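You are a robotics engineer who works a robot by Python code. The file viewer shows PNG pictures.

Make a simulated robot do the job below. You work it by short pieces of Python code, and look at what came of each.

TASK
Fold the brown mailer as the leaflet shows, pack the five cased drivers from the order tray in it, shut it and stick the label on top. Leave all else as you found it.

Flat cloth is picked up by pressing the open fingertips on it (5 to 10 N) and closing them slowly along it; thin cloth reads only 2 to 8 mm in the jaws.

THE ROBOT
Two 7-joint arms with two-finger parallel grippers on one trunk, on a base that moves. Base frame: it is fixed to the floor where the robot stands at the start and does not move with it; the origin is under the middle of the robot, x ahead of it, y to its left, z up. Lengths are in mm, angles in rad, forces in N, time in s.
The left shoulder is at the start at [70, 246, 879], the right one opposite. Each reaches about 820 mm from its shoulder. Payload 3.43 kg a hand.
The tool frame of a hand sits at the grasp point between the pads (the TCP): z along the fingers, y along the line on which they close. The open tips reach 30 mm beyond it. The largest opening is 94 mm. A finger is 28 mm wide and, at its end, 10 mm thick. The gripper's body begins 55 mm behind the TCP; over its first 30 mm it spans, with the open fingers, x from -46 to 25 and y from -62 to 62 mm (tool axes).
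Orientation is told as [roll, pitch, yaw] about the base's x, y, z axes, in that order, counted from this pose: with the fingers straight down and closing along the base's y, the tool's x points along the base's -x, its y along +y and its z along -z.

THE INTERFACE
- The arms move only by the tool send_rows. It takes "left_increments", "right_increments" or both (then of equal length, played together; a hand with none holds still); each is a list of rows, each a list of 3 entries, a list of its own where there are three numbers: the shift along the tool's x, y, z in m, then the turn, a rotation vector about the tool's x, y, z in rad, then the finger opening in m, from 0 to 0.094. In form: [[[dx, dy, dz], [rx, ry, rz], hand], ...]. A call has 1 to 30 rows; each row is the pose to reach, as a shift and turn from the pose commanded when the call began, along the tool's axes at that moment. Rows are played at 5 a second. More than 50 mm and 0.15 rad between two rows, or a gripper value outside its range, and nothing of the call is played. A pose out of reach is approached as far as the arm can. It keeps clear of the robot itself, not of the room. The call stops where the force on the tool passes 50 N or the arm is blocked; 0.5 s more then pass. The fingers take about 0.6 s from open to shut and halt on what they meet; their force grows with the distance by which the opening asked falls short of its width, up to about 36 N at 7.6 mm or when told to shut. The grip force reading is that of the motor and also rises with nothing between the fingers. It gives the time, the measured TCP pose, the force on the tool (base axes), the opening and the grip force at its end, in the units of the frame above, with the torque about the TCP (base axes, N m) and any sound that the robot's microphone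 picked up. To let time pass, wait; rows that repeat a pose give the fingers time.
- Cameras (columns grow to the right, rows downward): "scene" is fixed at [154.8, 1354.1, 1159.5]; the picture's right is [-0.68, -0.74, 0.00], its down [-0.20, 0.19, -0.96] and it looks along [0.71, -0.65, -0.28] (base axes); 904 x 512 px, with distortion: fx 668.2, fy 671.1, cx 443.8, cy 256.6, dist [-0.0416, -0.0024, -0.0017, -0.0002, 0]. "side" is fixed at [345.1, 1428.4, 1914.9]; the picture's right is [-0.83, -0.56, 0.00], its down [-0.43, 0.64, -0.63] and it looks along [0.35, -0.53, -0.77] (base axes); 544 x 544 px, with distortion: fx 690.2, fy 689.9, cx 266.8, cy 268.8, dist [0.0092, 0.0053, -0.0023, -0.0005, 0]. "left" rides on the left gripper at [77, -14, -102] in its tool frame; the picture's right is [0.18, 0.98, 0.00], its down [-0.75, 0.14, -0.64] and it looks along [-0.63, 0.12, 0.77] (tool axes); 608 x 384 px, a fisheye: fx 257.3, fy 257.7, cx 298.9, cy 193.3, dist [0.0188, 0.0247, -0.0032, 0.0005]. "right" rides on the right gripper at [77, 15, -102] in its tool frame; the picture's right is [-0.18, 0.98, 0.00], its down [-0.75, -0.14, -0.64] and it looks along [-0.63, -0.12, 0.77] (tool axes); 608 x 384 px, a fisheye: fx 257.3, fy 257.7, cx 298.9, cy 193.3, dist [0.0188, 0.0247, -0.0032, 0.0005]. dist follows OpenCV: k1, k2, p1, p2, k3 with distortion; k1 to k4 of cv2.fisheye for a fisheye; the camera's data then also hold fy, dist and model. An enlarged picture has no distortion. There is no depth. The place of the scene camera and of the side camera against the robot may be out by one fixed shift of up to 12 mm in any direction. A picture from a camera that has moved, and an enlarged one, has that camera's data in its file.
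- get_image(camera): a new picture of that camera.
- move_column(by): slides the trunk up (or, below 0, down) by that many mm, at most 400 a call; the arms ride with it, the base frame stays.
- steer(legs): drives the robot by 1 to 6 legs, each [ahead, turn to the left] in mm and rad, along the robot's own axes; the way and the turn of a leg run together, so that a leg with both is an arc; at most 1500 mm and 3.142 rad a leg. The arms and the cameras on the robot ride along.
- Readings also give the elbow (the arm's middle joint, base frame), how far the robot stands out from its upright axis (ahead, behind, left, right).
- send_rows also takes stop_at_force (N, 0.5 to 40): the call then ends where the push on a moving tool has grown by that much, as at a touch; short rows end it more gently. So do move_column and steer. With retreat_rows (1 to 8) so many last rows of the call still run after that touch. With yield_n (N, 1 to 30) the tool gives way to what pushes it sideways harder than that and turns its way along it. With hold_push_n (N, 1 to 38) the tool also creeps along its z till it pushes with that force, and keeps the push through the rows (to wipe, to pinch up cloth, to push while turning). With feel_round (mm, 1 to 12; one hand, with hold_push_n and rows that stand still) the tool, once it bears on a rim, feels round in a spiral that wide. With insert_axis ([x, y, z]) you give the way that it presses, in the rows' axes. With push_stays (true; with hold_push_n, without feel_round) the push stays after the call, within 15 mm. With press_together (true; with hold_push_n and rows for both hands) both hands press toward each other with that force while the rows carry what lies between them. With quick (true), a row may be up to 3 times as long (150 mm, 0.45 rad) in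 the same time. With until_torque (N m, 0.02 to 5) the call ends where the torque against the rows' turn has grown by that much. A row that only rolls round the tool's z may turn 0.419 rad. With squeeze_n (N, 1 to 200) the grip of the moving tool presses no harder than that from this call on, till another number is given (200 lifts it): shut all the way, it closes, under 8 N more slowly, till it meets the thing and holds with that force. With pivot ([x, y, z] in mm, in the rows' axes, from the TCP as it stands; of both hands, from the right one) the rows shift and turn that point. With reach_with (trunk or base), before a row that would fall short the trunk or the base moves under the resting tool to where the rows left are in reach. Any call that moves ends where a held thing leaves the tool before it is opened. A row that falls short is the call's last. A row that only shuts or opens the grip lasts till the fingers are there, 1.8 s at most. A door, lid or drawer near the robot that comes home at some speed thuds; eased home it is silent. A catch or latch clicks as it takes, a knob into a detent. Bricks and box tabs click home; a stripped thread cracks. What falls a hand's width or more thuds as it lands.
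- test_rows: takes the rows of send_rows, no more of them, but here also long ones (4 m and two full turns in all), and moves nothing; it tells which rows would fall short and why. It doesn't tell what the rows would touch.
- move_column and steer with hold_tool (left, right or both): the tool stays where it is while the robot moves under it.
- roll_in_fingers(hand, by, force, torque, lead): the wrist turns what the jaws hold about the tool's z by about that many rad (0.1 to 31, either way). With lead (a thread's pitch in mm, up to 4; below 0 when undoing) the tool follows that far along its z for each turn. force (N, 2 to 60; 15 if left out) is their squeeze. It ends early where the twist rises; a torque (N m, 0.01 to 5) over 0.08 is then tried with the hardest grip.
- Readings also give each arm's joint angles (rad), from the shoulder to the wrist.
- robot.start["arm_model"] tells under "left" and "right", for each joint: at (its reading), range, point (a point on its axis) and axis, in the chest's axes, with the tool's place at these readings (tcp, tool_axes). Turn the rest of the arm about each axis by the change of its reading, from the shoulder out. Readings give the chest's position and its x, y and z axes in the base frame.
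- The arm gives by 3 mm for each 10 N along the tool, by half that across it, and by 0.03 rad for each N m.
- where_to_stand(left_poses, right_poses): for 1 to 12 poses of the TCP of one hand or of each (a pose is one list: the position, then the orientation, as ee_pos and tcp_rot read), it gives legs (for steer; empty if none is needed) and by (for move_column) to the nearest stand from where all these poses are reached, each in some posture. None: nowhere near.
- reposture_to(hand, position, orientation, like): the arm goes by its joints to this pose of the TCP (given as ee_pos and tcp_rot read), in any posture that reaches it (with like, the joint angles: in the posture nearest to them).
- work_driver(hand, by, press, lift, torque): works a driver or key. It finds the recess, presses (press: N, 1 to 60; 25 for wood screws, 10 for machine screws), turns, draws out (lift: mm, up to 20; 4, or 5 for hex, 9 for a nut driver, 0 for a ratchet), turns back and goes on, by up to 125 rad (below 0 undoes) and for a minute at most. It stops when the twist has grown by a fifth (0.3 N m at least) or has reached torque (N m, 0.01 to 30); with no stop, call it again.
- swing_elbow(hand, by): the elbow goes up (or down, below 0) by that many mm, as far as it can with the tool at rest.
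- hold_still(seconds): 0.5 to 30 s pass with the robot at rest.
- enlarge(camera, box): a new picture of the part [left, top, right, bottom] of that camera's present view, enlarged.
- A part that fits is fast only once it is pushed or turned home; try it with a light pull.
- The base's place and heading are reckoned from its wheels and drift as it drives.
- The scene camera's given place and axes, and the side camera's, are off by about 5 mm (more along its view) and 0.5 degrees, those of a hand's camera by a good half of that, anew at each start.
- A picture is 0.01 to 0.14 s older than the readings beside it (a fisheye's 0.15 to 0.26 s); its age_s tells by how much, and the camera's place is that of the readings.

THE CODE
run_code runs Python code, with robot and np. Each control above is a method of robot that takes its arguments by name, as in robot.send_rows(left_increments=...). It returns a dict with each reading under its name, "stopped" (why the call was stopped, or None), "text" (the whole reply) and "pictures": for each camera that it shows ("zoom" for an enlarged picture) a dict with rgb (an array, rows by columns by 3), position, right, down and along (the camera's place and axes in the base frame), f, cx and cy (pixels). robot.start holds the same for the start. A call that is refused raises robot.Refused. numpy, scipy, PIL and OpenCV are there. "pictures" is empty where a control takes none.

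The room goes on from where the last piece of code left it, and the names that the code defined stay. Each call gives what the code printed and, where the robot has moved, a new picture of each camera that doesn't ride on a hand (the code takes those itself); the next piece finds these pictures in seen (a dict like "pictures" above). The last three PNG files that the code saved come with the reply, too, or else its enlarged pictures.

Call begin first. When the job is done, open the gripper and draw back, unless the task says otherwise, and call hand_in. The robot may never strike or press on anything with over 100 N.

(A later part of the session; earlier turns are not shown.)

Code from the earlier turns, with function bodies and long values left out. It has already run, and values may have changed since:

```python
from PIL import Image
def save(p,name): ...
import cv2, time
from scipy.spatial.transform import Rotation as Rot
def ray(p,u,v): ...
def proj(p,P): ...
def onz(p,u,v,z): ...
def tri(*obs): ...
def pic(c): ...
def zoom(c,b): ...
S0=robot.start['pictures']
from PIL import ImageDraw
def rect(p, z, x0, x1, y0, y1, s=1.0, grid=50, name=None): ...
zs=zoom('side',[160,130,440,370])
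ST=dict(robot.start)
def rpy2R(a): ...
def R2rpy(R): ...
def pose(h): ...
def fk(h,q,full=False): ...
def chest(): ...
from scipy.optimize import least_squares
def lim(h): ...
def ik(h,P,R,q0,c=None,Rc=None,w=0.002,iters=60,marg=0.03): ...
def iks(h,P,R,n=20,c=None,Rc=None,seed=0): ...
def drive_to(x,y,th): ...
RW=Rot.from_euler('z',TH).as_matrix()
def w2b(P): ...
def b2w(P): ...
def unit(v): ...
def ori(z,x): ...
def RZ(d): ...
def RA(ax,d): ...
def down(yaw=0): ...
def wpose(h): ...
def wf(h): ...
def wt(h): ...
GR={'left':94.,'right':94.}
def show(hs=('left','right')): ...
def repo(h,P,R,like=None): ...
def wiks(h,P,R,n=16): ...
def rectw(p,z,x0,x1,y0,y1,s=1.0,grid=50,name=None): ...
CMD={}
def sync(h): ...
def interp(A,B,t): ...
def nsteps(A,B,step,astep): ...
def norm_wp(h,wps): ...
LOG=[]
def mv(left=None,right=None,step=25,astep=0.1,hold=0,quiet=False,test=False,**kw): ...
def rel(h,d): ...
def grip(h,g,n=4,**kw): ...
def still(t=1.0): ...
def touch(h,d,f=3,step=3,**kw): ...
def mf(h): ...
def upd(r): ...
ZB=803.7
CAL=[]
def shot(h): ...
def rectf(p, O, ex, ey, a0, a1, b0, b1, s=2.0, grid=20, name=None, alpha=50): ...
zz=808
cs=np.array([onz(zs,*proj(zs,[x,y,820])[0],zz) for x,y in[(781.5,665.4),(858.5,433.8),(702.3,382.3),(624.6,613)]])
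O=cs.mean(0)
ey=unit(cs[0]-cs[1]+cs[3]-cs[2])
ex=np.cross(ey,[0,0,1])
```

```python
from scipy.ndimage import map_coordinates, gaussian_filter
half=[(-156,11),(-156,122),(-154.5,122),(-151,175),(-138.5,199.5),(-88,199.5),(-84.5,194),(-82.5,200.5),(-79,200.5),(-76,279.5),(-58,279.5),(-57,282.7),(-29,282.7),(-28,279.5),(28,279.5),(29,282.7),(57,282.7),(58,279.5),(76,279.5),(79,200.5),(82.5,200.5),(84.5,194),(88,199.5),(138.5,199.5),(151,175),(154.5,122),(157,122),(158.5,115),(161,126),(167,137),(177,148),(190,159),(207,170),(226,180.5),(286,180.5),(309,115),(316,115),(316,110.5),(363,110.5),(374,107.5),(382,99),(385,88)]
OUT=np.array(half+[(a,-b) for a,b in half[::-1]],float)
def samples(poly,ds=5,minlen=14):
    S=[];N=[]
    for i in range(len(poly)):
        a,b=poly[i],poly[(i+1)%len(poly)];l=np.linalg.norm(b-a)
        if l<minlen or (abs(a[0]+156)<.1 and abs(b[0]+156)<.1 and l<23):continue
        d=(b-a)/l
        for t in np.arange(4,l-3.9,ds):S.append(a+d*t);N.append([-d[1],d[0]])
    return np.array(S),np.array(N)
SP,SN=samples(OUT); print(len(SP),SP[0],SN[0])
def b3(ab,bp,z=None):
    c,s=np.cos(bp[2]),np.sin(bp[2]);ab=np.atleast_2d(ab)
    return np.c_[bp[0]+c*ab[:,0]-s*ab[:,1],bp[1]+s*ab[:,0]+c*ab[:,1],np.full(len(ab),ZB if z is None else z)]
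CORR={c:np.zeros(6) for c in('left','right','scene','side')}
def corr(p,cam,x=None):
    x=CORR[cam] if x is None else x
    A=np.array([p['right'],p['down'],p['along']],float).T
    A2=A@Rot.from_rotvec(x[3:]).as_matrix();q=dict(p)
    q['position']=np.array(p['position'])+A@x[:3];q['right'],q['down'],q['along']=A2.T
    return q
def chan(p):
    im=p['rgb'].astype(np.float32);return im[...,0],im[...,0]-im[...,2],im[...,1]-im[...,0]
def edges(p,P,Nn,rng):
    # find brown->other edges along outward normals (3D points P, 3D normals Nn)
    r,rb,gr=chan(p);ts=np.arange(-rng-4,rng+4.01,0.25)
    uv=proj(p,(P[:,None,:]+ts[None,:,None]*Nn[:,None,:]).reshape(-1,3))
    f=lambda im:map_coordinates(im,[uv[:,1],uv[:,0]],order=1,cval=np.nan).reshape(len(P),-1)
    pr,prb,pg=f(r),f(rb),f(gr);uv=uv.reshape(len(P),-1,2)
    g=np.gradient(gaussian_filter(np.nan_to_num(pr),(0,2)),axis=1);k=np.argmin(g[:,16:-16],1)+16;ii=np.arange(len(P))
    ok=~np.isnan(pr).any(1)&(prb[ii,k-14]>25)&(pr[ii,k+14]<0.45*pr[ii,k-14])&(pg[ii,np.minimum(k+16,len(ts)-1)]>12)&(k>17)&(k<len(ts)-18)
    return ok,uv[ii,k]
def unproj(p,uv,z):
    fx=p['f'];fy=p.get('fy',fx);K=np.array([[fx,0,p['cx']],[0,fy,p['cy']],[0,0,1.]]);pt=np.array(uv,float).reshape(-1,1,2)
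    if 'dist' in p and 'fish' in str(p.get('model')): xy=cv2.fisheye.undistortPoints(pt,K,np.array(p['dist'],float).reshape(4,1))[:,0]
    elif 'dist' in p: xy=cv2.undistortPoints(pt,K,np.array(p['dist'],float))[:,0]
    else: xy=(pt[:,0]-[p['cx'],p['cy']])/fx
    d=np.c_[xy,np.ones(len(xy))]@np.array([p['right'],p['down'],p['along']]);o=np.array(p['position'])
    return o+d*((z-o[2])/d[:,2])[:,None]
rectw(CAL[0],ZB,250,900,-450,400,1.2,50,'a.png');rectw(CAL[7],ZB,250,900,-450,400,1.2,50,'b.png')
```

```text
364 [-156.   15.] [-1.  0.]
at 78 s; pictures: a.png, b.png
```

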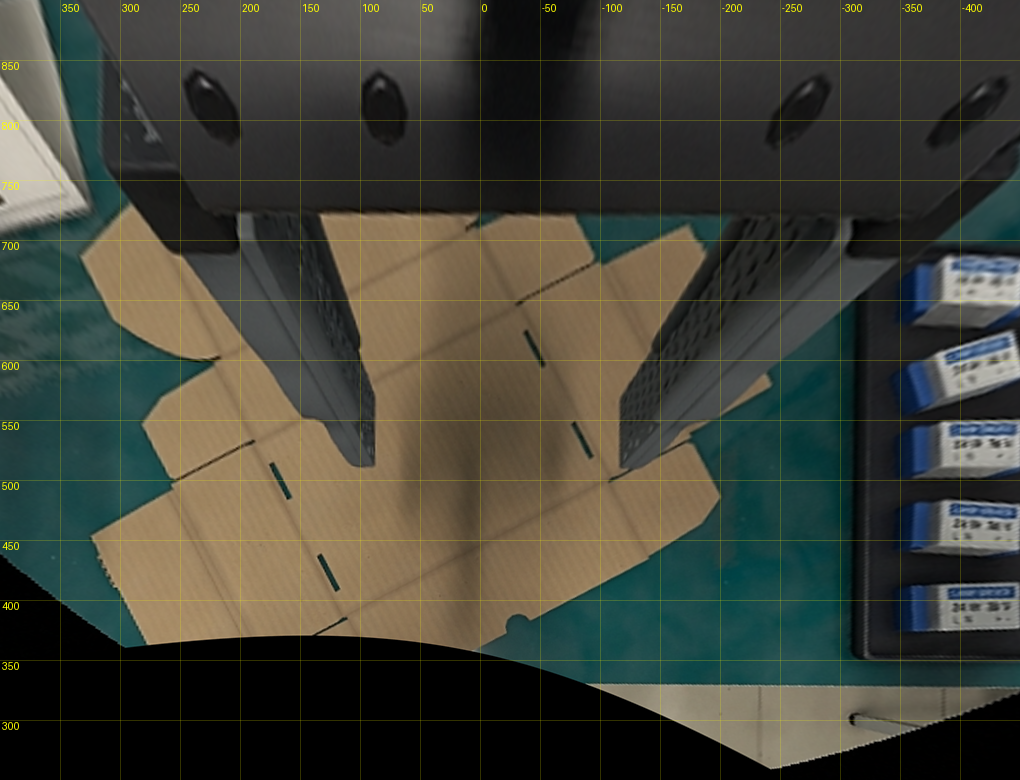

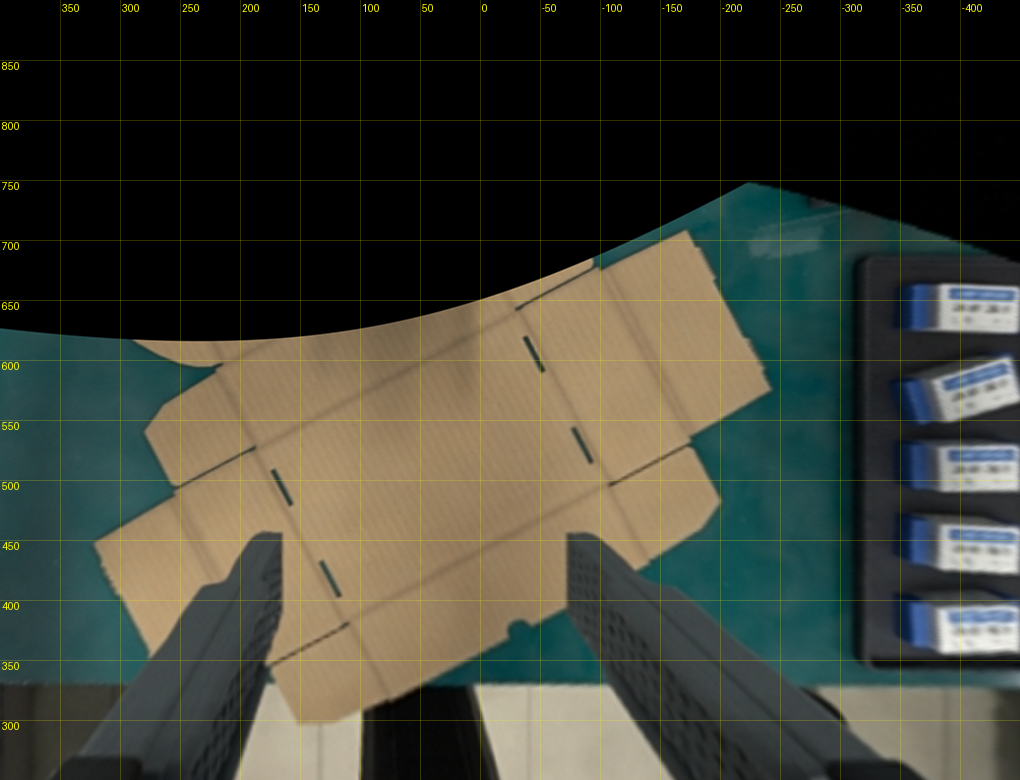

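```python
BP=np.array([514,41,np.radians(27.7)]);SC=1.0
def n3(N,bp):
    c,s=np.cos(bp[2]),np.sin(bp[2]);return np.c_[c*N[:,0]-s*N[:,1],s*N[:,0]+c*N[:,1],np.zeros(len(N))]
for rng in(8,4,3):
    obs=[]
    for p in CAL:
        ok,uv=edges(corr(p,p['cam']),w2b(b3(SP*SC,BP)),n3(SN,BP)@RW.T,rng);obs.append((ok,uv[ok]))
    def res(x):
        out=[]
        for p,(ok,uv) in zip(CAL,obs):
            q=corr(p,p['cam'],x[:6] if p['cam']=='left' else x[6:12])
            X=b2w(unproj(q,uv,ZB));out.append(((X-b3(SP[ok]*x[15],x[12:15]))*n3(SN[ok],x[12:15])).sum(1)-x[16])
        return np.r_[np.concatenate(out),x[[0,1,2,6,7,8]]/1.5,x[[3,4,5,9,10,11]]/0.003]
    s=least_squares(res,np.r_[CORR['left'],CORR['right'],BP,SC,0],loss='soft_l1',f_scale=0.5,x_scale='jac');x=s.x
    CORR['left']=x[:6];CORR['right']=x[6:12];BP=x[12:15];SC=x[15]
    print([o[0].sum() for o in obs],np.median(np.abs(s.fun)),x)
```

```text
[np.int64(172), np.int64(125), np.int64(165), np.int64(110), np.int64(208), np.int64(138), np.int64(111), np.int64(146), np.int64(129), np.int64(151)] 0.5579314731106466 [ -2.403  -0.774   0.158   0.002   0.009  -0.01   -2.043  -1.73    1.311   0.001   0.01   -0.014 513.557  40.535   0.5     1.     -0.583]
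[np.int64(166), np.int64(124), np.int64(164), np.int64(115), np.int64(213), np.int64(137), np.int64(111), np.int64(164), np.int64(129), np.int64(150)] 0.5518940617398105 [ -2.472  -0.766   0.032   0.002   0.009  -0.01   -2.073  -1.586   1.216   0.002   0.01   -0.015 513.579  40.551   0.5     1.001  -0.585]
[np.int64(160), np.int64(121), np.int64(163), np.int64(117), np.int64(213), np.int64(137), np.int64(111), np.int64(164), np.int64(128), np.int64(147)] 0.5478837644323844 [ -2.491  -0.775   0.118   0.002   0.009  -0.01   -2.019  -1.586   1.334   0.002   0.009  -0.014 513.576  40.543   0.5     1.001  -0.603]
at 78 s; pictures: none, as the robot has not moved
```

```python
def res(x):
    out=[]
    for i,(p,(ok,uv)) in enumerate(zip(CAL,obs)):
        q=corr(p,p['cam'],(x[:6] if p['cam']=='left' else x[6:12])+x[17+6*i:23+6*i])
        X=b2w(unproj(q,uv,ZB));e=((X-b3(SP[ok]*x[15],x[12:15]))*n3(SN[ok],x[12:15])).sum(1)-x[16];out.append(np.tanh(e/1.5)*1.5/1.0)
    nu=x[17:].reshape(-1,6)
    return np.r_[np.concatenate(out),x[[0,1,2,6,7,8]]/1.7,x[[3,4,5,9,10,11]]/0.004,(nu[:,:3]/0.7).ravel(),(nu[:,3:]/0.002).ravel()]
s=least_squares(res,np.r_[CORR['left'],CORR['right'],BP,SC,-.5,np.zeros(60)],x_scale='jac');x=s.x
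CORR['left']=x[:6];CORR['right']=x[6:12];BP=x[12:15].copy();SC=x[15]
np.set_printoptions(precision=4);print(np.median(np.abs(s.fun)),x[:17]);print(x[17:].reshape(-1,6));np.set_printoptions(precision=3)
BP0=BP.copy()
zsc=zoom('scene',[350,190,730,400]);zsd=zs
# initial guess by corner points
def fitcam(p,cam,uvs,abs_):
    P=w2b(b3(np.array(abs_,float),BP0))
    f=lambda x:np.r_[(proj(corr(p,cam,x),P)-np.array(uvs)).ravel(),x[:3]/30,x[3:]/0.015]
    s=least_squares(f,np.zeros(6),x_scale='jac');CORR[cam]=s.x;print(cam,s.x,np.abs(s.fun).max())
ab=[(-76,279.5),(76,279.5),(76,-279.5),(-76,-279.5),(286,180.5),(286,-180.5)]
fitcam(S0['scene'],'scene',[(577,364),(467,338),(597,239),(673,249),(377,289),(479,237)],ab)
fitcam(S0['side'],'side',[(360,355),(282,338),(340,151),(403,162),(195,277),(245,162)],ab)
for cam,p in(('scene',zsc),('side',zsd)):
    for rng in(8,4,3):
        P=w2b(b3(SP,BP0));Nn=n3(SN,BP0)@RW.T;ok,uv=edges(corr(p,cam),P,Nn,rng);uv=uv[ok]
        f=lambda x:np.r_[((unproj(corr(p,cam,x[:6]),uv,ZB)-P[ok])*Nn[ok]).sum(1)-x[6],x[:3]/20,x[3:6]/0.01]
        s=least_squares(f,np.r_[CORR[cam],0],x_scale='jac',loss='soft_l1',f_scale=0.7);CORR[cam]=s.x[:6]
        print(cam,ok.sum(),np.median(np.abs(s.fun)).round(2),s.x)
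```

```text
0.2561327079333947 [ -1.556   -0.1447   0.6272   0.0034   0.0024   0.0007  -1.3229  -2.3459   1.4652  -0.0004   0.0027  -0.0036 513.8883  40.2674   0.4869   0.9983  -0.2705]
[[-0.3133  0.0097 -1.0988 -0.0009  0.0012 -0.0003]
 [ 0.3142 -0.5958 -0.2528 -0.0001 -0.0003  0.0017]
 [-0.283   0.9804  0.5352  0.0006 -0.0008 -0.0004]
 [ 0.0245  0.0074  0.3546 -0.0004 -0.0003 -0.001 ]
 [ 0.0333 -0.7995  0.7101  0.0006  0.0009 -0.0008]
 [-0.1934  0.0558 -0.1334  0.0012 -0.001   0.0006]
 [-0.0575 -0.0992  0.2849  0.0001 -0.      0.0012]
 [ 0.2359 -0.6348 -0.9142  0.0004  0.0002  0.0008]
 [ 0.0894 -0.1729  0.719  -0.0003  0.0007 -0.0012]
 [-0.3383  0.8265  0.1501 -0.0005  0.0007 -0.0012]]
scene [-14.74   -1.383   6.61   -0.013  -0.009  -0.002] 1.2768542384374086
side [-10.933  -3.486   6.533   0.002  -0.003   0.003] 0.39798728671047456
scene 162 0.17 [-12.788  -0.384  16.395  -0.013  -0.009  -0.002  -0.042]
scene 166 0.24 [-12.88   -0.752  15.522  -0.013  -0.009  -0.002   0.019]
scene 164 0.24 [-12.855  -0.753  15.451  -0.013  -0.009  -0.002   0.028]
side 328 0.22 [-13.366  -2.621  12.117   0.002   0.     -0.     -0.145]
side 327 0.23 [-13.496  -1.975  12.111   0.003   0.     -0.     -0.131]
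side 327 0.22 [-13.405  -2.234  12.146   0.002   0.     -0.     -0.145]
at 78 s; pictures: 076_zoom.png
```

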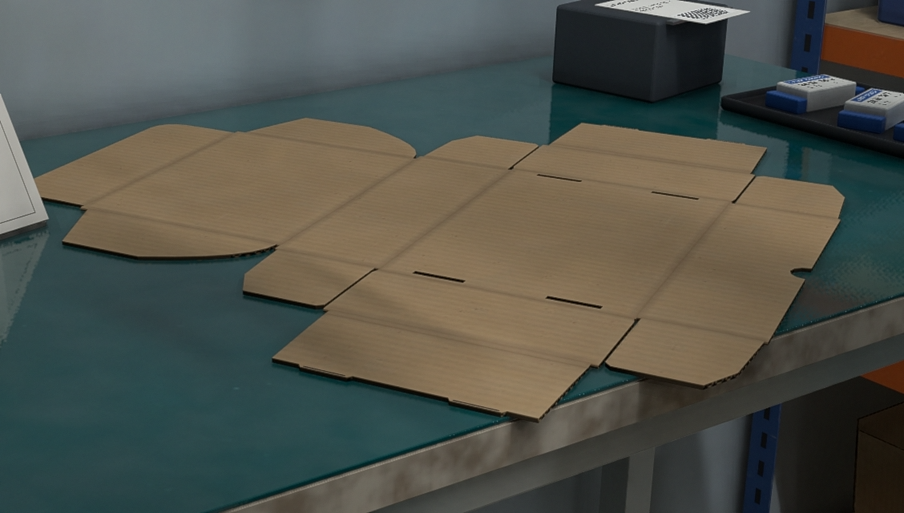

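```python
def cpic(c):
    p=pic(c);return corr(p,c)
def czoom(c,b): return corr(zoom(c,b),c)
ZT=ZB+30
def press(h,n=10):
    r=mv(**{h:[(None,)]},hold=6,hold_push_n=n,quiet=True);print('press',wpose(h)[0].round(1),mf(h).round(1),r['stopped']);return r
mv(right=[([BP[0],BP[1],950],down(27.9),94),([BP[0],BP[1],ZT+8],)],quiet=True)
mv(right=[([BP[0],BP[1],ZT+1],)],step=3,quiet=True);show(['right'])
mv(right=[([BP[0],BP[1],ZT-3.5],)],step=1.5,hold=2,quiet=True);show(['right'])
mv(right=[([505,30,ZT-3.5],down(14))],step=4,astep=0.03,hold=2,quiet=True);show(['right'])
```

```text
R P [512.7  41.7 833.9] z [-0.  0. -1.] x [-0.88 -0.47  0.  ] F [-0.6  0.1  0.6] T [-0.02 -0.   -0.04] w 93.5 q [ 1.48  0.05  1.22  1.19 -1.12 -1.42  1.06]
R P [512.8  41.7 832.4] z [ 0.  0. -1.] x [-0.88 -0.47 -0.  ] F [-1.  -1.2  3.8] T [-0.1  -0.04  0.01] w 93.7 q [ 1.48  0.04  1.22  1.18 -1.12 -1.42  1.06]
R P [504.1  29.8 832.9] z [-0.  0. -1.] x [-0.97 -0.25  0.  ] F [1.8 2.4 5. ] T [-0.19 -0.13  0.18] w 93.3 q [ 1.51  0.09  1.19  1.27 -1.12 -1.4   1.33]
at 87 s; pictures: scene, side
```

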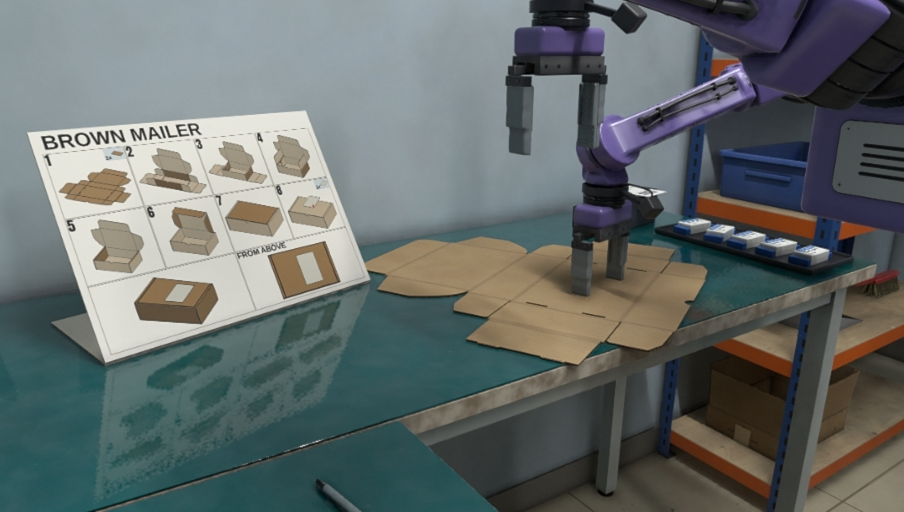

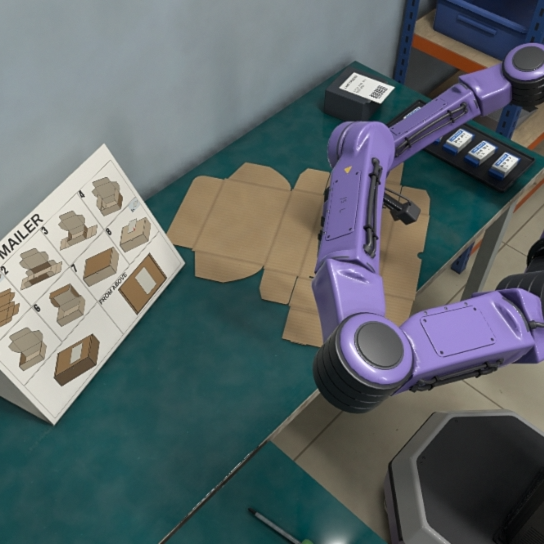

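```python
def fitflat(ps,bp,SPs=None,rngs=(12,6,3),verbose=True):
    sp,sn=(SP,SN) if SPs is None else SPs
    bp=np.array(bp,float)
    for rng in rngs:
        O_=[]
        for p in ps:
            ok,uv=edges(p,w2b(b3(sp,bp)),n3(sn,bp)@RW.T,rng)
            if ok.sum()>0:O_.append((ok,b2w(unproj(p,uv[ok],ZB))))
        f=lambda x:np.concatenate([((X-b3(sp[ok],x))*n3(sn[ok],x)).sum(1)+0.2 for ok,X in O_])
        s=least_squares(f,bp,loss='soft_l1',f_scale=0.7,x_scale='jac');bp=s.x
    if verbose:print('blank',bp[:2].round(1),np.degrees(bp[2]).round(2),'n',len(s.fun),'med',np.median(np.abs(s.fun)).round(2))
    return bp
BP=fitflat([corr(seen['side'],'side'),corr(seen['scene'],'scene')],BP)
mv(right=[([505,30,ZT-9],down(14))],step=1.5,hold=3,quiet=True);show(['right'])
mv(right=[([500,30,ZT-9],down(6))],step=2,astep=0.02,hold=0,quiet=True);show(['right'])
BP=fitflat([cpic('side'),cpic('scene')],BP,rngs=(25,12,6,3))
```

```text
blank [513.4  39.2] 27.7 n 363 med 0.36
!! right off by [-0.9 -0.1  8.1]
R P [504.1  29.9 832.8] z [ 0.  0. -1.] x [-0.97 -0.25  0.  ] F [ 0.2 -0.6 17. ] T [-0.18 -0.08  0.19] w 93.3 q [ 1.5   0.09  1.19  1.26 -1.11 -1.4   1.32]
!! right off by [0.2 0.2 8.6]
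R P [500.2  30.2 833.3] z [ 0. -0. -1.] x [-0.99 -0.12 -0.  ] F [ 2.1 -3.8 20.4] T [-0.08  0.07  0.55] w 93.1 q [ 1.53  0.09  1.16  1.28 -1.1  -1.37  1.46]
blank [513.3  39.2] 27.7 n 359 med 0.37
at 90 s; pictures: scene, side
```

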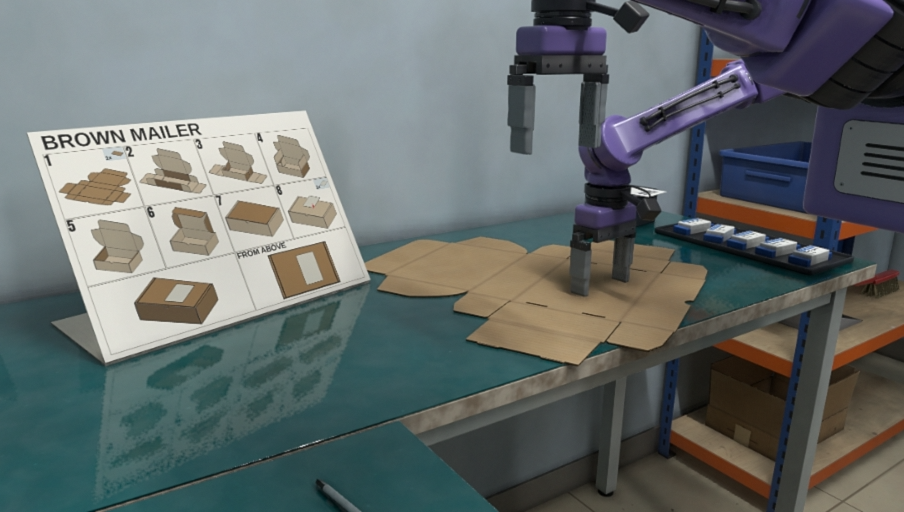

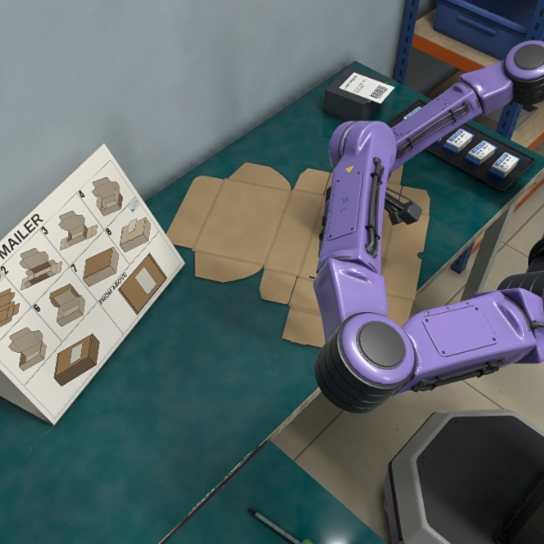

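```python
def B(a,b,z=0,bp=None):
    bp=BP if bp is None else bp
    return b3([[a,b]],bp,ZB+z)[0]
mv(right=[rel('right',[0,0,50])],quiet=True);sync('right')
yw=np.degrees(BP[2])
mv(right=[(B(0,-240,100),down(yw),20),(B(0,-240,36),)],left=[(B(0,240,100),down(yw),20),(B(0,240,36),)],quiet=True)
mv(right=[B(0,-240,25.5)],left=[B(0,240,25.5)],step=2,hold=2,quiet=True);show()
def turnblank(bp0,bp1,n,pts,dz=25.5):
    W={'left':[],'right':[]}
    for t in np.linspace(0,1,n+1)[1:]:
        bp=np.array(bp0)*(1-t)+np.array(bp1)*t
        for h in W:W[h].append((B(*pts[h],dz,bp),down(np.degrees(bp[2]))))
    return mv(**W,step=10,quiet=True)
bp1=np.array([510,35,np.radians(22)])
turnblank(BP,bp1,8,{'left':(0,240),'right':(0,-240)});show()
BP=fitflat([cpic('side'),cpic('scene')],(BP+bp1)/2,rngs=(25,12,6,3))
```

```text
L P [400.9 251.8 833.7] z [ 0.01  0.   -1.  ] x [-0.88 -0.47 -0.  ] F [ 1.3  1.6 10.4] T [ 0.02 -0.01  0.03] w 19.8 q [ 1.76  1.06  0.86  2.09 -1.43 -1.24  1.88]
R P [ 623.6 -174.6  832.8] z [ 0.  0. -1.] x [-0.89 -0.47 -0.  ] F [ 0.5 -0.2 10.4] T [-0.06  0.05  0.02] w 19.6 q [ 1.43  0.37  1.29  0.95 -1.06 -1.45  0.52]
L P [416.4 257.  832.5] z [-0. -0. -1.] x [-0.93 -0.38  0.  ] F [-7.4 -0.7 10.6] T [-0.03  0.16  0.02] w 19.7 q [ 1.76  1.04  0.89  2.03 -1.36 -1.26  1.73]
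R P [ 599.7 -187.7  833.5] z [ 0.01  0.01 -1.  ] x [-0.93 -0.38 -0.01] F [5.8 1.8 8.4] T [-0.02 -0.12  0.09] w 19.6 q [ 1.47  0.49  1.26  1.14 -1.09 -1.43  0.68]
blank [513.5  38.7] 26.99 n 369 med 0.37
at 98 s; pictures: scene, side
```

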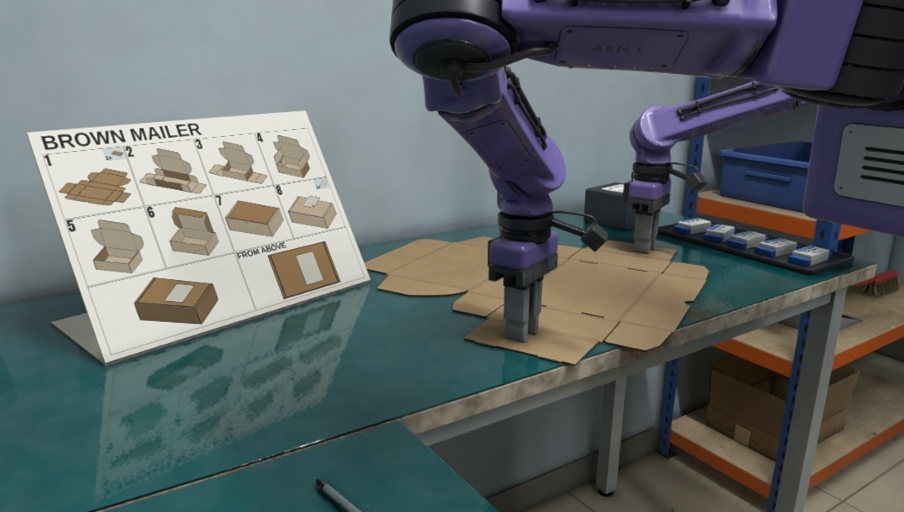

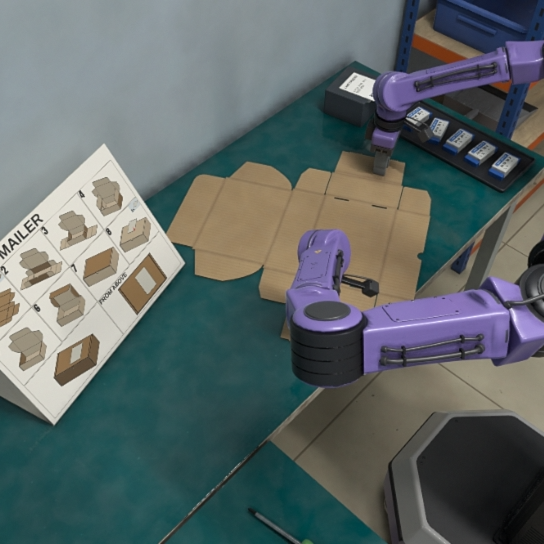

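```python
mv(right=[rel('right',[0,0,25])],left=[rel('left',[0,0,25])],quiet=True);sync('left');sync('right')
BP=fitflat([cpic('side'),cpic('scene')],BP,rngs=(6,3))
yw=np.degrees(BP[2])
mv(right=[(B(96,-238,50),down(yw),10),(B(96,-238,34),)],left=[(B(-96,228,50),down(yw),10),(B(-96,228,34),)],quiet=True)
for i in range(7):
    mv(right=[rel('right',[0,0,-1.5])],hold=2,quiet=True)
    print(CMD['right'][0][2].round(1),wpose('right')[0].round(1),mf('right').round(1))
    if mf('right')[2]>4:break
show()
```

```text
blank [513.4  38.6] 26.94 n 377 med 0.38
!! left off by [17.2 11.4 17.3]
!! right off by [-33.7 -19.3  14.3]
!! right off by [-34.2 -19.4  12.3]
836.2 [ 672.6 -149.4  848.5] [ 0.1 -0.2 -0.1]
!! right off by [-33.3 -17.5  15.1]
834.7 [ 673.5 -147.5  849.8] [ 0.1 -0.3  0.4]
!! right off by [-34.  -16.7  15.6]
833.2 [ 672.8 -146.7  848.8] [ 0.3  0.1 -0.1]
!! right off by [-35.1 -18.6  16.3]
831.7 [ 671.7 -148.7  848. ] [-0.4  0.  -0.1]
!! right off by [-34.6 -19.1  15.5]
830.2 [ 672.2 -149.2  845.7] [-0.2  0.  -0.2]
!! right off by [-34.5 -18.   15.8]
828.7 [ 672.3 -148.   844.5] [ 0.2 -0.4  0.1]
!! right off by [-34.9 -18.   15. ]
827.2 [ 671.9 -148.   842.2] [ 0.1 -0.1 -0. ]
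L P [342.1 210.3 854.7] z [ 0.  0. -1.] x [-0.9  -0.43 -0.  ] F [-0.4  0.4 -0.1] T [ 0.01  0.02 -0.06] w 9.8 q [ 1.82  1.06  0.84  2.33 -1.48 -1.32  2.1 ]
R P [ 671.9 -148.   842.2] z [-0.  0. -1.] x [-0.9  -0.43  0.  ] F [-0.1 -1.   0.1] T [ 0.01 -0.01  0.02] w 9.2 q [ 1.35 -0.06  1.48  0.19 -1.06 -1.6   0.28]
at 107 s; pictures: scene, side
```

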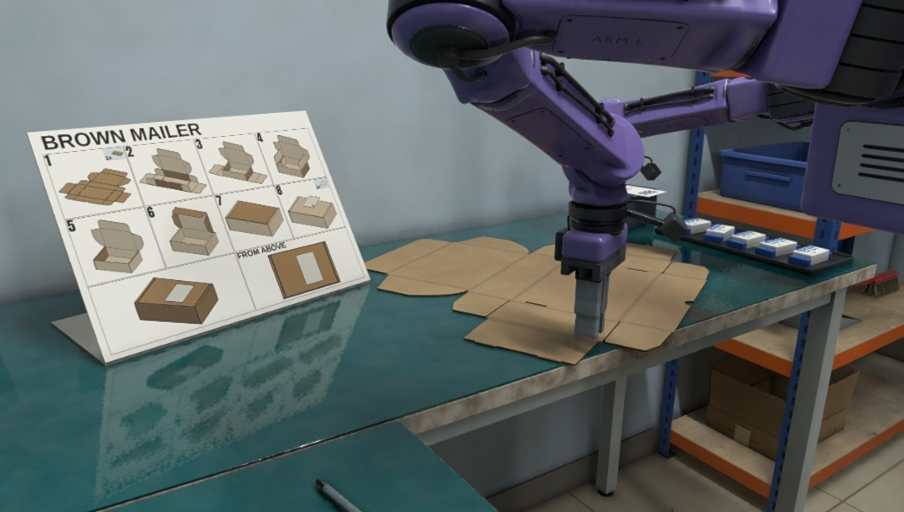

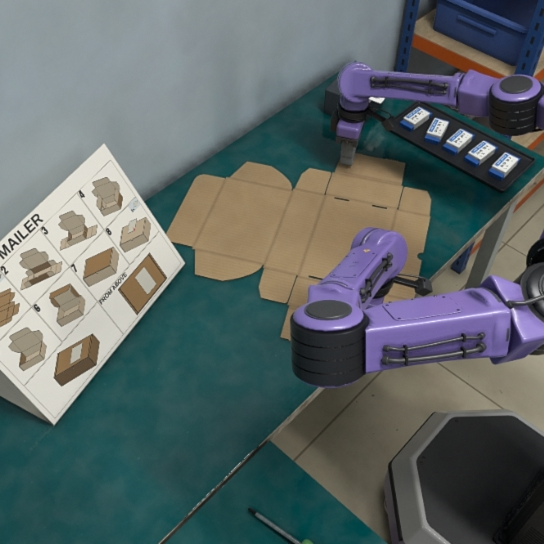

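```python
for t in LOG[-9:-6]: print([l for l in t.split('\n') if not l.startswith(('time','left_','right_','trunk','robot x','stands','chest'))])
sync('left');sync('right')
def reach(h,poses,q0=None,pr=True):
    q=np.array(ST[h+'_joint angles']) if q0 is None else q0;L_=lim(h);worst=9;we=0;qs=[]
    for P,R in poses:
        q,e,el=ik(h,w2b(P),RW@R,q,iters=25,marg=0.0);m=np.minimum(q-L_[:,0],L_[:,1]-q);qs.append(q)
        if m.min()<worst:worst=m.min();wj=m.argmin()+1
        we=max(we,e)
    if pr:print(h,'max err',round(we,1),'min margin',round(worst,2),'j',wj,'end q',q.round(2))
    return we,worst,qs
mv(right=[([600,-170,900],)],left=[([380,220,900],)],quiet=True);show()
```

```text
["left joints allow a turn about the tool's z of: [4.712, -1.222]", "right joints allow a turn about the tool's z of: [3.142, -3.84]"]
['right hand out of reach, approached as far as the arm can: row 4 (row 4: the arm is stretched; short by 12.0 mm and 0.0 rad)', "left joints allow a turn about the tool's z of: [5.061, -0.873]", "right joints allow a turn about the tool's z of: [2.793, -3.316]"]
["right joints allow a turn about the tool's z of: [2.618, -3.316]"]
L P [381.3 221.4 896.1] z [ 0.  0. -1.] x [-0.9  -0.43 -0.  ] F [ 0.5 -0.1  1.2] T [ 0.   -0.01 -0.03] w 9.8 q [ 1.92  1.08  0.91  2.26 -1.27 -1.42  1.99]
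R P [ 600.9 -167.9  901.2] z [ 0.  0. -1.] x [-0.9  -0.43 -0.  ] F [-0.1  0.4  0.2] T [0.02 0.01 0.  ] w 9.2 q [ 1.57  0.51  1.32  1.24 -1.02 -1.58  0.75]
at 109 s; pictures: scene, side
```

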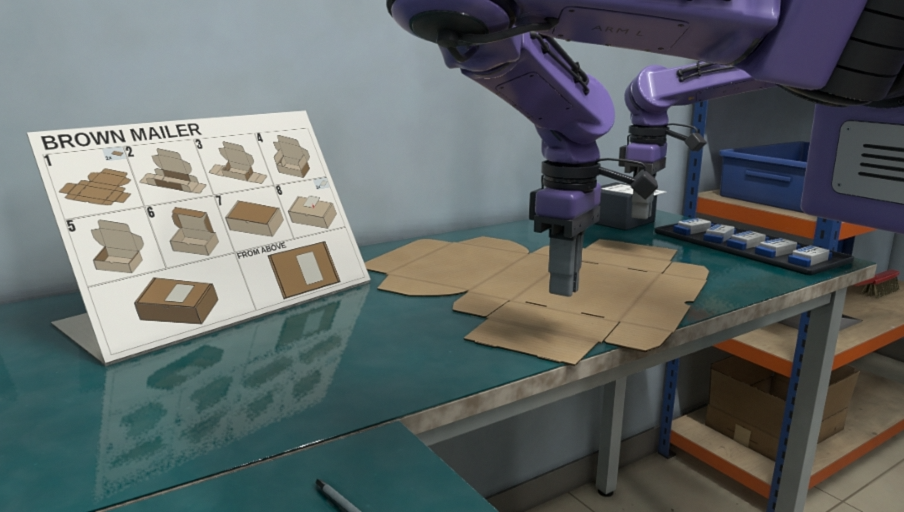

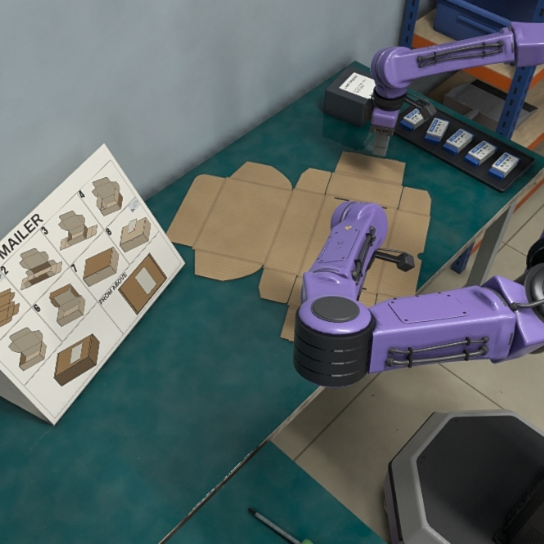

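```python
def mv(left=None,right=None,step=25,astep=0.1,hold=0,quiet=True,test=False,check=True,**kw):
    W={h:norm_wp(h,w) for h,w in(('left',left),('right',right)) if w is not None}
    n=max(len(w) for w in W.values())
    for h in W: W[h]=W[h]+[W[h][-1]]*(n-len(W[h]))
    D={h:[] for h in W};prev={h:(*CMD[h],GR[h]) for h in W}
    for i in range(n):
        k=max(nsteps(prev[h],W[h][i],step,astep) for h in W)
        for h in W:
            for j in range(1,k+1): D[h].append((*interp(prev[h],W[h][i],j/k),W[h][i][2]))
            prev[h]=W[h][i]
    for h in W: D[h]+= [D[h][-1]]*hold
    N=len(next(iter(D.values())));r=None
    def rows(h,seg):
        P0,Rr=CMD[h]
        return [[(Rr.T@(p-P0)/1000).tolist(),Rot.from_matrix(Rr.T@R).as_rotvec().tolist(),float(np.clip(g,0,94))/1000] for p,R,g in seg]
    big=max(max(np.linalg.norm(d[0]-CMD[h][0]) for d in D[h]) for h in W)>12 or N>8
    if test or (check and big):
        idx=np.unique(np.linspace(0,N-1,min(N,30)).round().astype(int))
        r=robot.test_rows(**{h+'_increments':rows(h,[D[h][i] for i in idx]) for h in W})
        if test: print(r['text']);return r
        if 'short by' in r['text'] or 'fall short' in r['text'] and 'no row' not in r['text'].lower(): raise RuntimeError('TEST: '+r['text'])
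    nch=int(np.ceil(N/30));sz=int(np.ceil(N/nch))
    for s in range(0,N,sz):
        r=upd(robot.send_rows(**{h+'_increments':rows(h,D[h][s:s+sz]) for h in W},**kw));LOG.append(r['text'])
        extra=[l for l in r['text'].split('\n') if not l.startswith(('time','left_','right_','trunk','robot x','stands','chest')) and 'joints allow' not in l]
        short=any('out of reach' in l or 'short by' in l for l in extra)
        for h in W:
            e=D[h][s:s+sz][-1];GR[h]=e[2]
            if r['stopped'] or short or any(k in kw for k in('yield_n','hold_push_n')): sync(h)
            else:
                CMD[h]=(e[0],e[1]); err=np.linalg.norm(wpose(h)[0]-e[0])
                if err>10: print('!!',h,'off by',(wpose(h)[0]-e[0]).round(1))
        if extra: print('>>',' | '.join(extra))
        if short: raise RuntimeError('fell short')
        if r['stopped']:
            if 'stop_at_force' not in kw and 'until_torque' not in kw: raise RuntimeError('stopped')
            break
    return r
def at(pt,R,feat): return np.array(pt,float)-R@np.array(feat,float)
def Rb(bp=None): return RZ(np.degrees((BP if bp is None else bp)[2]))
def lean(yaw,ax,deg): return RA(ax,deg)@down(yaw)
Rp=lean(0,[0,1,0],-22);print(Rp[:,2])
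def rpush(bp,z,a=80): return (at(B(a,-238,z,bp),Rb(bp)@Rp,[14,0,30]),Rb(bp)@Rp)
mv(right=[rpush(BP,50,86),rpush(BP,2,86)],test=True)
mv(right=[rpush(BP,50,86),rpush(BP,2,86)])
def feat(h,f): P,R=wpose(h);return P+R@np.array(f,float)
for i in range(7):
    mv(right=[rel('right',[0,0,-1.5])],hold=2)
    print(CMD['right'][0][2].round(1),feat('right',[14,0,30]).round(1),mf('right').round(1))
    if mf('right')[2]>4:break
```

```text
[ 0.375  0.    -0.927]
every row is in reach
837.3 [ 698.7 -133.8  805.2] [ 0.  -0.5 -0.1]
835.8 [ 699.  -133.9  803.3] [-0.3 -0.1 -0.1]
834.3 [ 698.8 -134.   800.9] [ 0.2  0.3 -0.1]
832.8 [ 699.7 -133.9  799.1] [ 0.2  0.3 -0.5]
831.3 [ 699.7 -133.9  799. ] [-0.4  0.   1.8]
829.8 [ 699.7 -133.9  799. ] [ 0.  -0.1  3.8]
828.3 [ 699.7 -133.9  799. ] [ 0.2 -0.3  7.3]
at 116 s; pictures: scene, side
```

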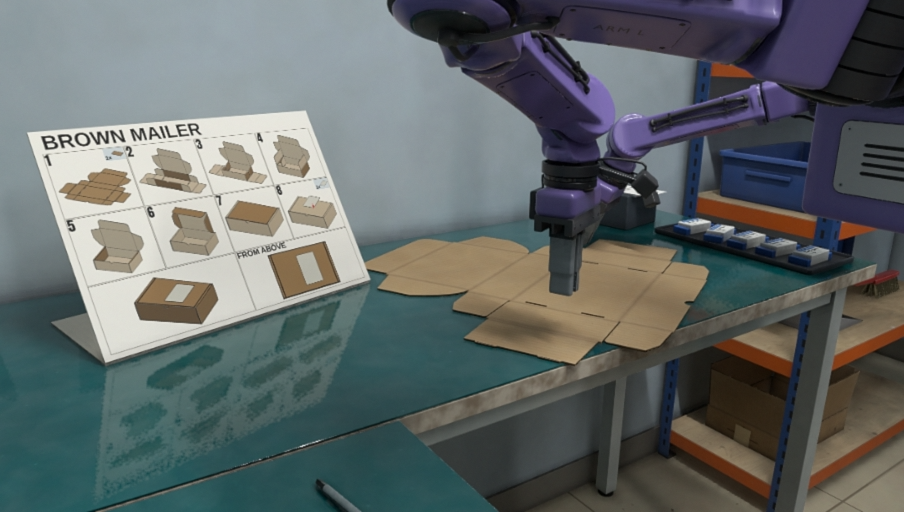

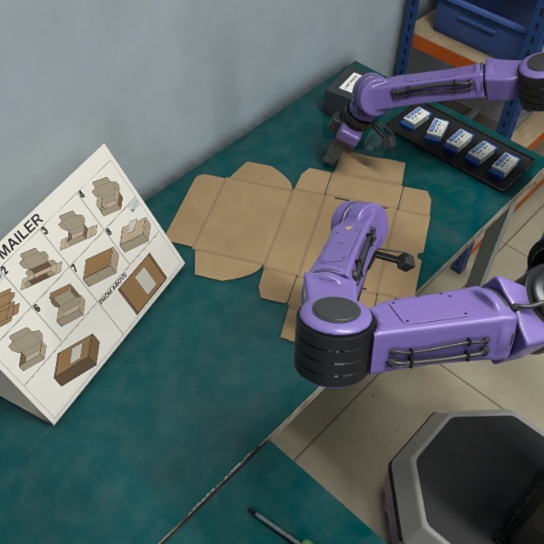

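```python
Lp=lean(0,[0,1,0],15)
def lpush(bp,z,a=-80): return (at(B(a,232,z,bp),Rb(bp)@Lp,[-14,0,30]),Rb(bp)@Lp)
mv(right=[rpush(BP,-4.5,86)])
mv(left=[lpush(BP,40,-86),lpush(BP,4,-86)]);mv(left=[lpush(BP,-4,-86)],step=2,hold=2);print(feat('left',[-14,0,30]),mf('left'))
mv(left=[lpush(BP,-4,-79)],right=[rpush(BP,-4.5,79)],step=2)
def pushto(bp0,bp1,n):
    bps=[np.array(bp0)*(1-t)+np.array(bp1)*t for t in np.linspace(0,1,n+1)[1:]]
    return mv(left=[lpush(b,-4,-79) for b in bps],right=[rpush(b,-4.5,79) for b in bps],step=8)
bp1=np.array([500,35,np.radians(19)])
pushto(BP,bp1,12);show()
BP=fitflat([cpic('side'),cpic('scene')],bp1,rngs=(25,12,6,3))
```

```text
[334.595 207.966 799.515] [-0.369  2.321  7.6  ]
L P [345.9 227.  831.6] z [-0.25 -0.09 -0.96] x [-0.91 -0.32  0.26] F [-3.9 -1.7  7. ] T [-0.11  0.07 -0.02] w 9.9 q [ 1.74  1.05  0.87  2.11 -1.13 -1.32  1.66]
R P [ 657.6 -163.2  833.4] z [ 0.36  0.13 -0.93] x [-0.88 -0.3  -0.38] F [ 1.  -0.   2.3] T [ 0.04 -0.02 -0.03] w 9.3 q [ 1.42  0.52  1.31  1.2  -1.49 -1.    0.72]
blank [500.3  39.4] 19.32 n 382 med 0.35
at 123 s; pictures: scene, side
```

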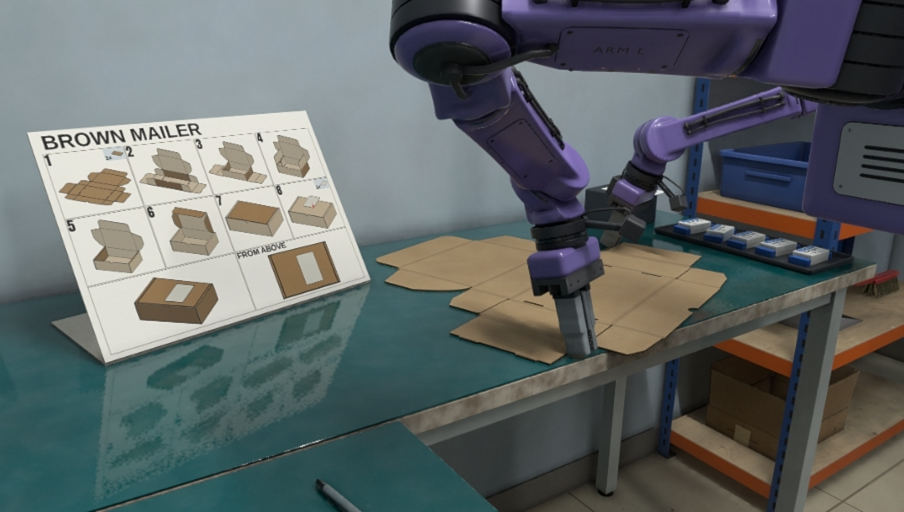

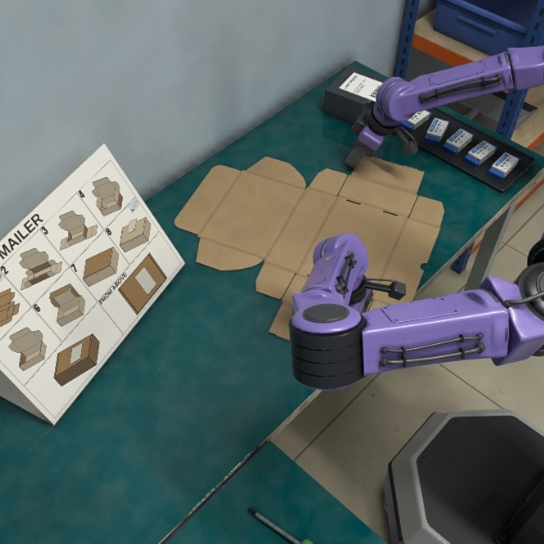

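```python
def pushto(bp0,bp1,n):
    bps=[np.array(bp0)*(1-t)+np.array(bp1)*t for t in np.linspace(0,1,n+1)[1:]]
    return mv(left=[lpush(b,-2.5,-79) for b in bps],right=[rpush(b,-4.5,79) for b in bps],step=8)
bp2=np.array([460,42,np.radians(0)])
pushto(np.array([500,39,np.radians(19)]),bp2,28);show()
mv(left=[rel('left',[-5,0,3]),rel('left',[-5,0,60]),([380,330,1000],down(0))],right=[rel('right',[5,0,3]),rel('right',[5,0,60]),([480,-150,1000],down(0),94)])
BP=fitflat([cpic('side'),cpic('scene'),cpic('right')],bp2,rngs=(25,12,6,3))
```

```text
L P [375.5 274.6 833.9] z [-0.26  0.   -0.97] x [-0.97 -0.    0.26] F [-2.2 -0.2  1.7] T [0.03 0.08 0.02] w 9.8 q [ 1.77  1.07  0.87  2.   -1.07 -1.44  1.25]
R P [ 542.6 -194.   832.5] z [ 0.38 -0.   -0.93] x [-0.93 -0.   -0.38] F [1.3 0.1 1.4] T [ 0.01 -0.01  0.01] w 9.3 q [ 1.52  0.81  1.16  1.79 -1.79 -1.14  1.53]
blank [461.9  51.5] 0.18 n 493 med 0.56
at 132 s; pictures: scene, side
```

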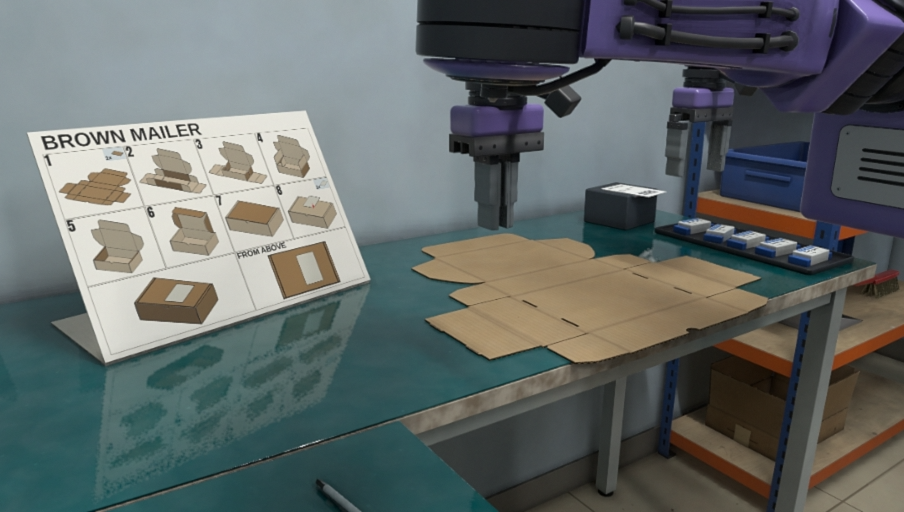

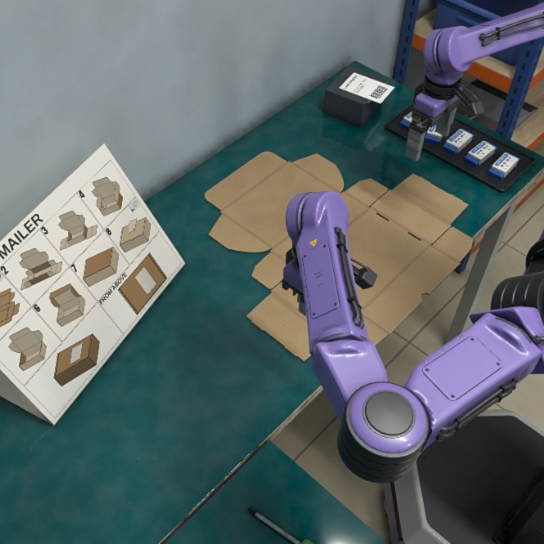

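```python
TK=3.2
def mir(p): return [(a,-b) for a,b in p]
earF=[(-84.5,122),(-84.5,194),(-88,199.5),(-138.5,199.5),(-151,175),(-154.5,122)]
earB=[(-a,b) for a,b in earF]
sd=[(-82.5,125),(82.5,125),(82.5,200.5),(-82.5,200.5)];rim=[(-79,200.5),(79,200.5),(79,206.5),(-79,206.5)]
inn=[(-79,206.5),(79,206.5),(76,279.5),(58,279.5),(57,282.7),(29,282.7),(28,279.5),(-28,279.5),(-29,282.7),(-57,282.7),(-58,279.5),(-76,279.5)]
lf=[(158.5,115),(161,126),(167,137),(177,148),(190,159),(207,170),(226,180.5),(286,180.5),(309,115)]
# name:(parent,hinge point,axis,poly)
PAN={'base':(None,None,None,[(-81.5,-125),(81.5,-125),(81.5,125),(-81.5,125)]),
'F':('base',(-81.5,0),(0,1,0),[(-81.5,-122),(-81.5,122),(-156,122),(-156,-122)]),
'K':('base',(81.5,0),(0,-1,0),[(81.5,-122),(81.5,122),(157,122),(157,-122)]),
'D':('K',(157,0),(0,-1,0),[(157,-115),(157,115),(316,115),(316,-115)]),
'T':('D',(316,0),(0,-1,0),[(316,110.5),(363,110.5),(374,107.5),(382,99),(385,88),(385,-88),(382,-99),(374,-107.5),(363,-110.5),(316,-110.5)])}
for s,n,m in((1,'L',lambda p:p),(-1,'R',mir)):
    PAN['F'+n]=('F',(0,122*s),(s,0,0),m(earF));PAN['K'+n]=('K',(0,122*s),(s,0,0),m(earB))
    PAN['S'+n]=('base',(0,125*s),(s,0,0),m(sd));PAN['M'+n]=('S'+n,(0,200.5*s),(s,0,0),m(rim));PAN['I'+n]=('M'+n,(0,206.5*s),(s,0,0),m(inn))
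    PAN['D'+n]=('D',(0,115*s),(s,0,0),m(lf))
ANG={k:0. for k in PAN}
def ptf(k,ang,bp=None):
    bp=BP if bp is None else bp
    if k=='base': return Rb(bp),np.array([bp[0],bp[1],ZB-TK/2])
    par,hp,ax,_=PAN[k];R,t=ptf(par,ang,bp);Ri=RA(ax,ang[k]);h=np.array([*hp,0.])
    return R@Ri,t+R@(h-Ri@h)
def PP(k,a,b,n=0,ang=None,bp=None,**ov):
    ang=dict(ANG if ang is None else ang,**ov);R,t=ptf(k,ang,bp);return t+R@np.array([a,b,n],float)
def overlay(p,ang=None,bp=None,name=None,only=None,scale=1):
    ang=ANG if ang is None else ang
    I=Image.fromarray(p['rgb']);
    if scale!=1:I=I.resize((int(I.size[0]*scale),int(I.size[1]*scale)),Image.BICUBIC)
    d=ImageDraw.Draw(I,'RGBA')
    for k in (only or PAN):
        R,t=ptf(k,ang,bp);pl=np.array(PAN[k][3],float);pl=np.vstack([pl,pl[:1]])
        pts=np.vstack([np.linspace(pl[i],pl[i+1],6) for i in range(len(pl)-1)])
        uv=(proj(p,w2b(np.c_[pts,np.zeros(len(pts))]@R.T+t))+0.5)*scale-0.5
        d.line([tuple(x) for x in uv],fill=(255,0,0,170),width=1)
    if name:I.save(name)
    return I
def boxof(c,P,m=15):
    p=corr(S0[c],c) if c in S0 else cpic(c)
    uv=proj(p,w2b(np.array(P,float)));h,w=p['rgb'].shape[:2]
    return [max(0,uv[:,0].min()-m),max(0,uv[:,1].min()-m),min(w,uv[:,0].max()+m),min(h,uv[:,1].max()+m)]
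def holdat(h,P,R,n=18,g=94):
    P=np.array(P,float)
    mv(**{h:[(P+[0,0,60],R,g),(P+[0,0,4],)]});mv(**{h:[(P+[0,0,-n*0.48],)]},step=2.5,hold=2);print('hold',h,wpose(h)[0].round(1),mf(h).round(1))
mv(right=[(B(5,-60,150),down(180))],astep=0.14)
holdat('right',B(5,-60,30),down(180),18)
RF=lean(0,[0,1,0],-40)
def fpose(th,b=70,s=12,extra=0):
    if th<=50: pt=PP('F',-156,b,-TK/2,F=th)+Rb()@RF[:,2]*s
    else: pt=PP('F',-156+s,b,-TK/2,F=th)
    return (at(pt+[extra,0,0],Rb()@RF,[-14,0,30]),Rb()@RF)
P0,_=fpose(0)
mv(left=[(P0+[0,80,130],RF,0),(P0+[-15,0,30],),(P0+[-15,0,-3],)],test=True)
```

```text
hold right [468.8  -8.8 833.5] [ 0.  -3.5 15.8]
left hand would fall short: row 3, 4, 5, 6, 7, 8, 9, 10, 11, 12, 13, 14, 15 (row 3: joint 4 at its end (1 is at the shoulder); short by 28.0 mm and 0.105 rad; another posture of the arm reaches the last pose; with reach_with the robot looks for a place from which the rows are in reach)
at 141 s; pictures: scene, side
```

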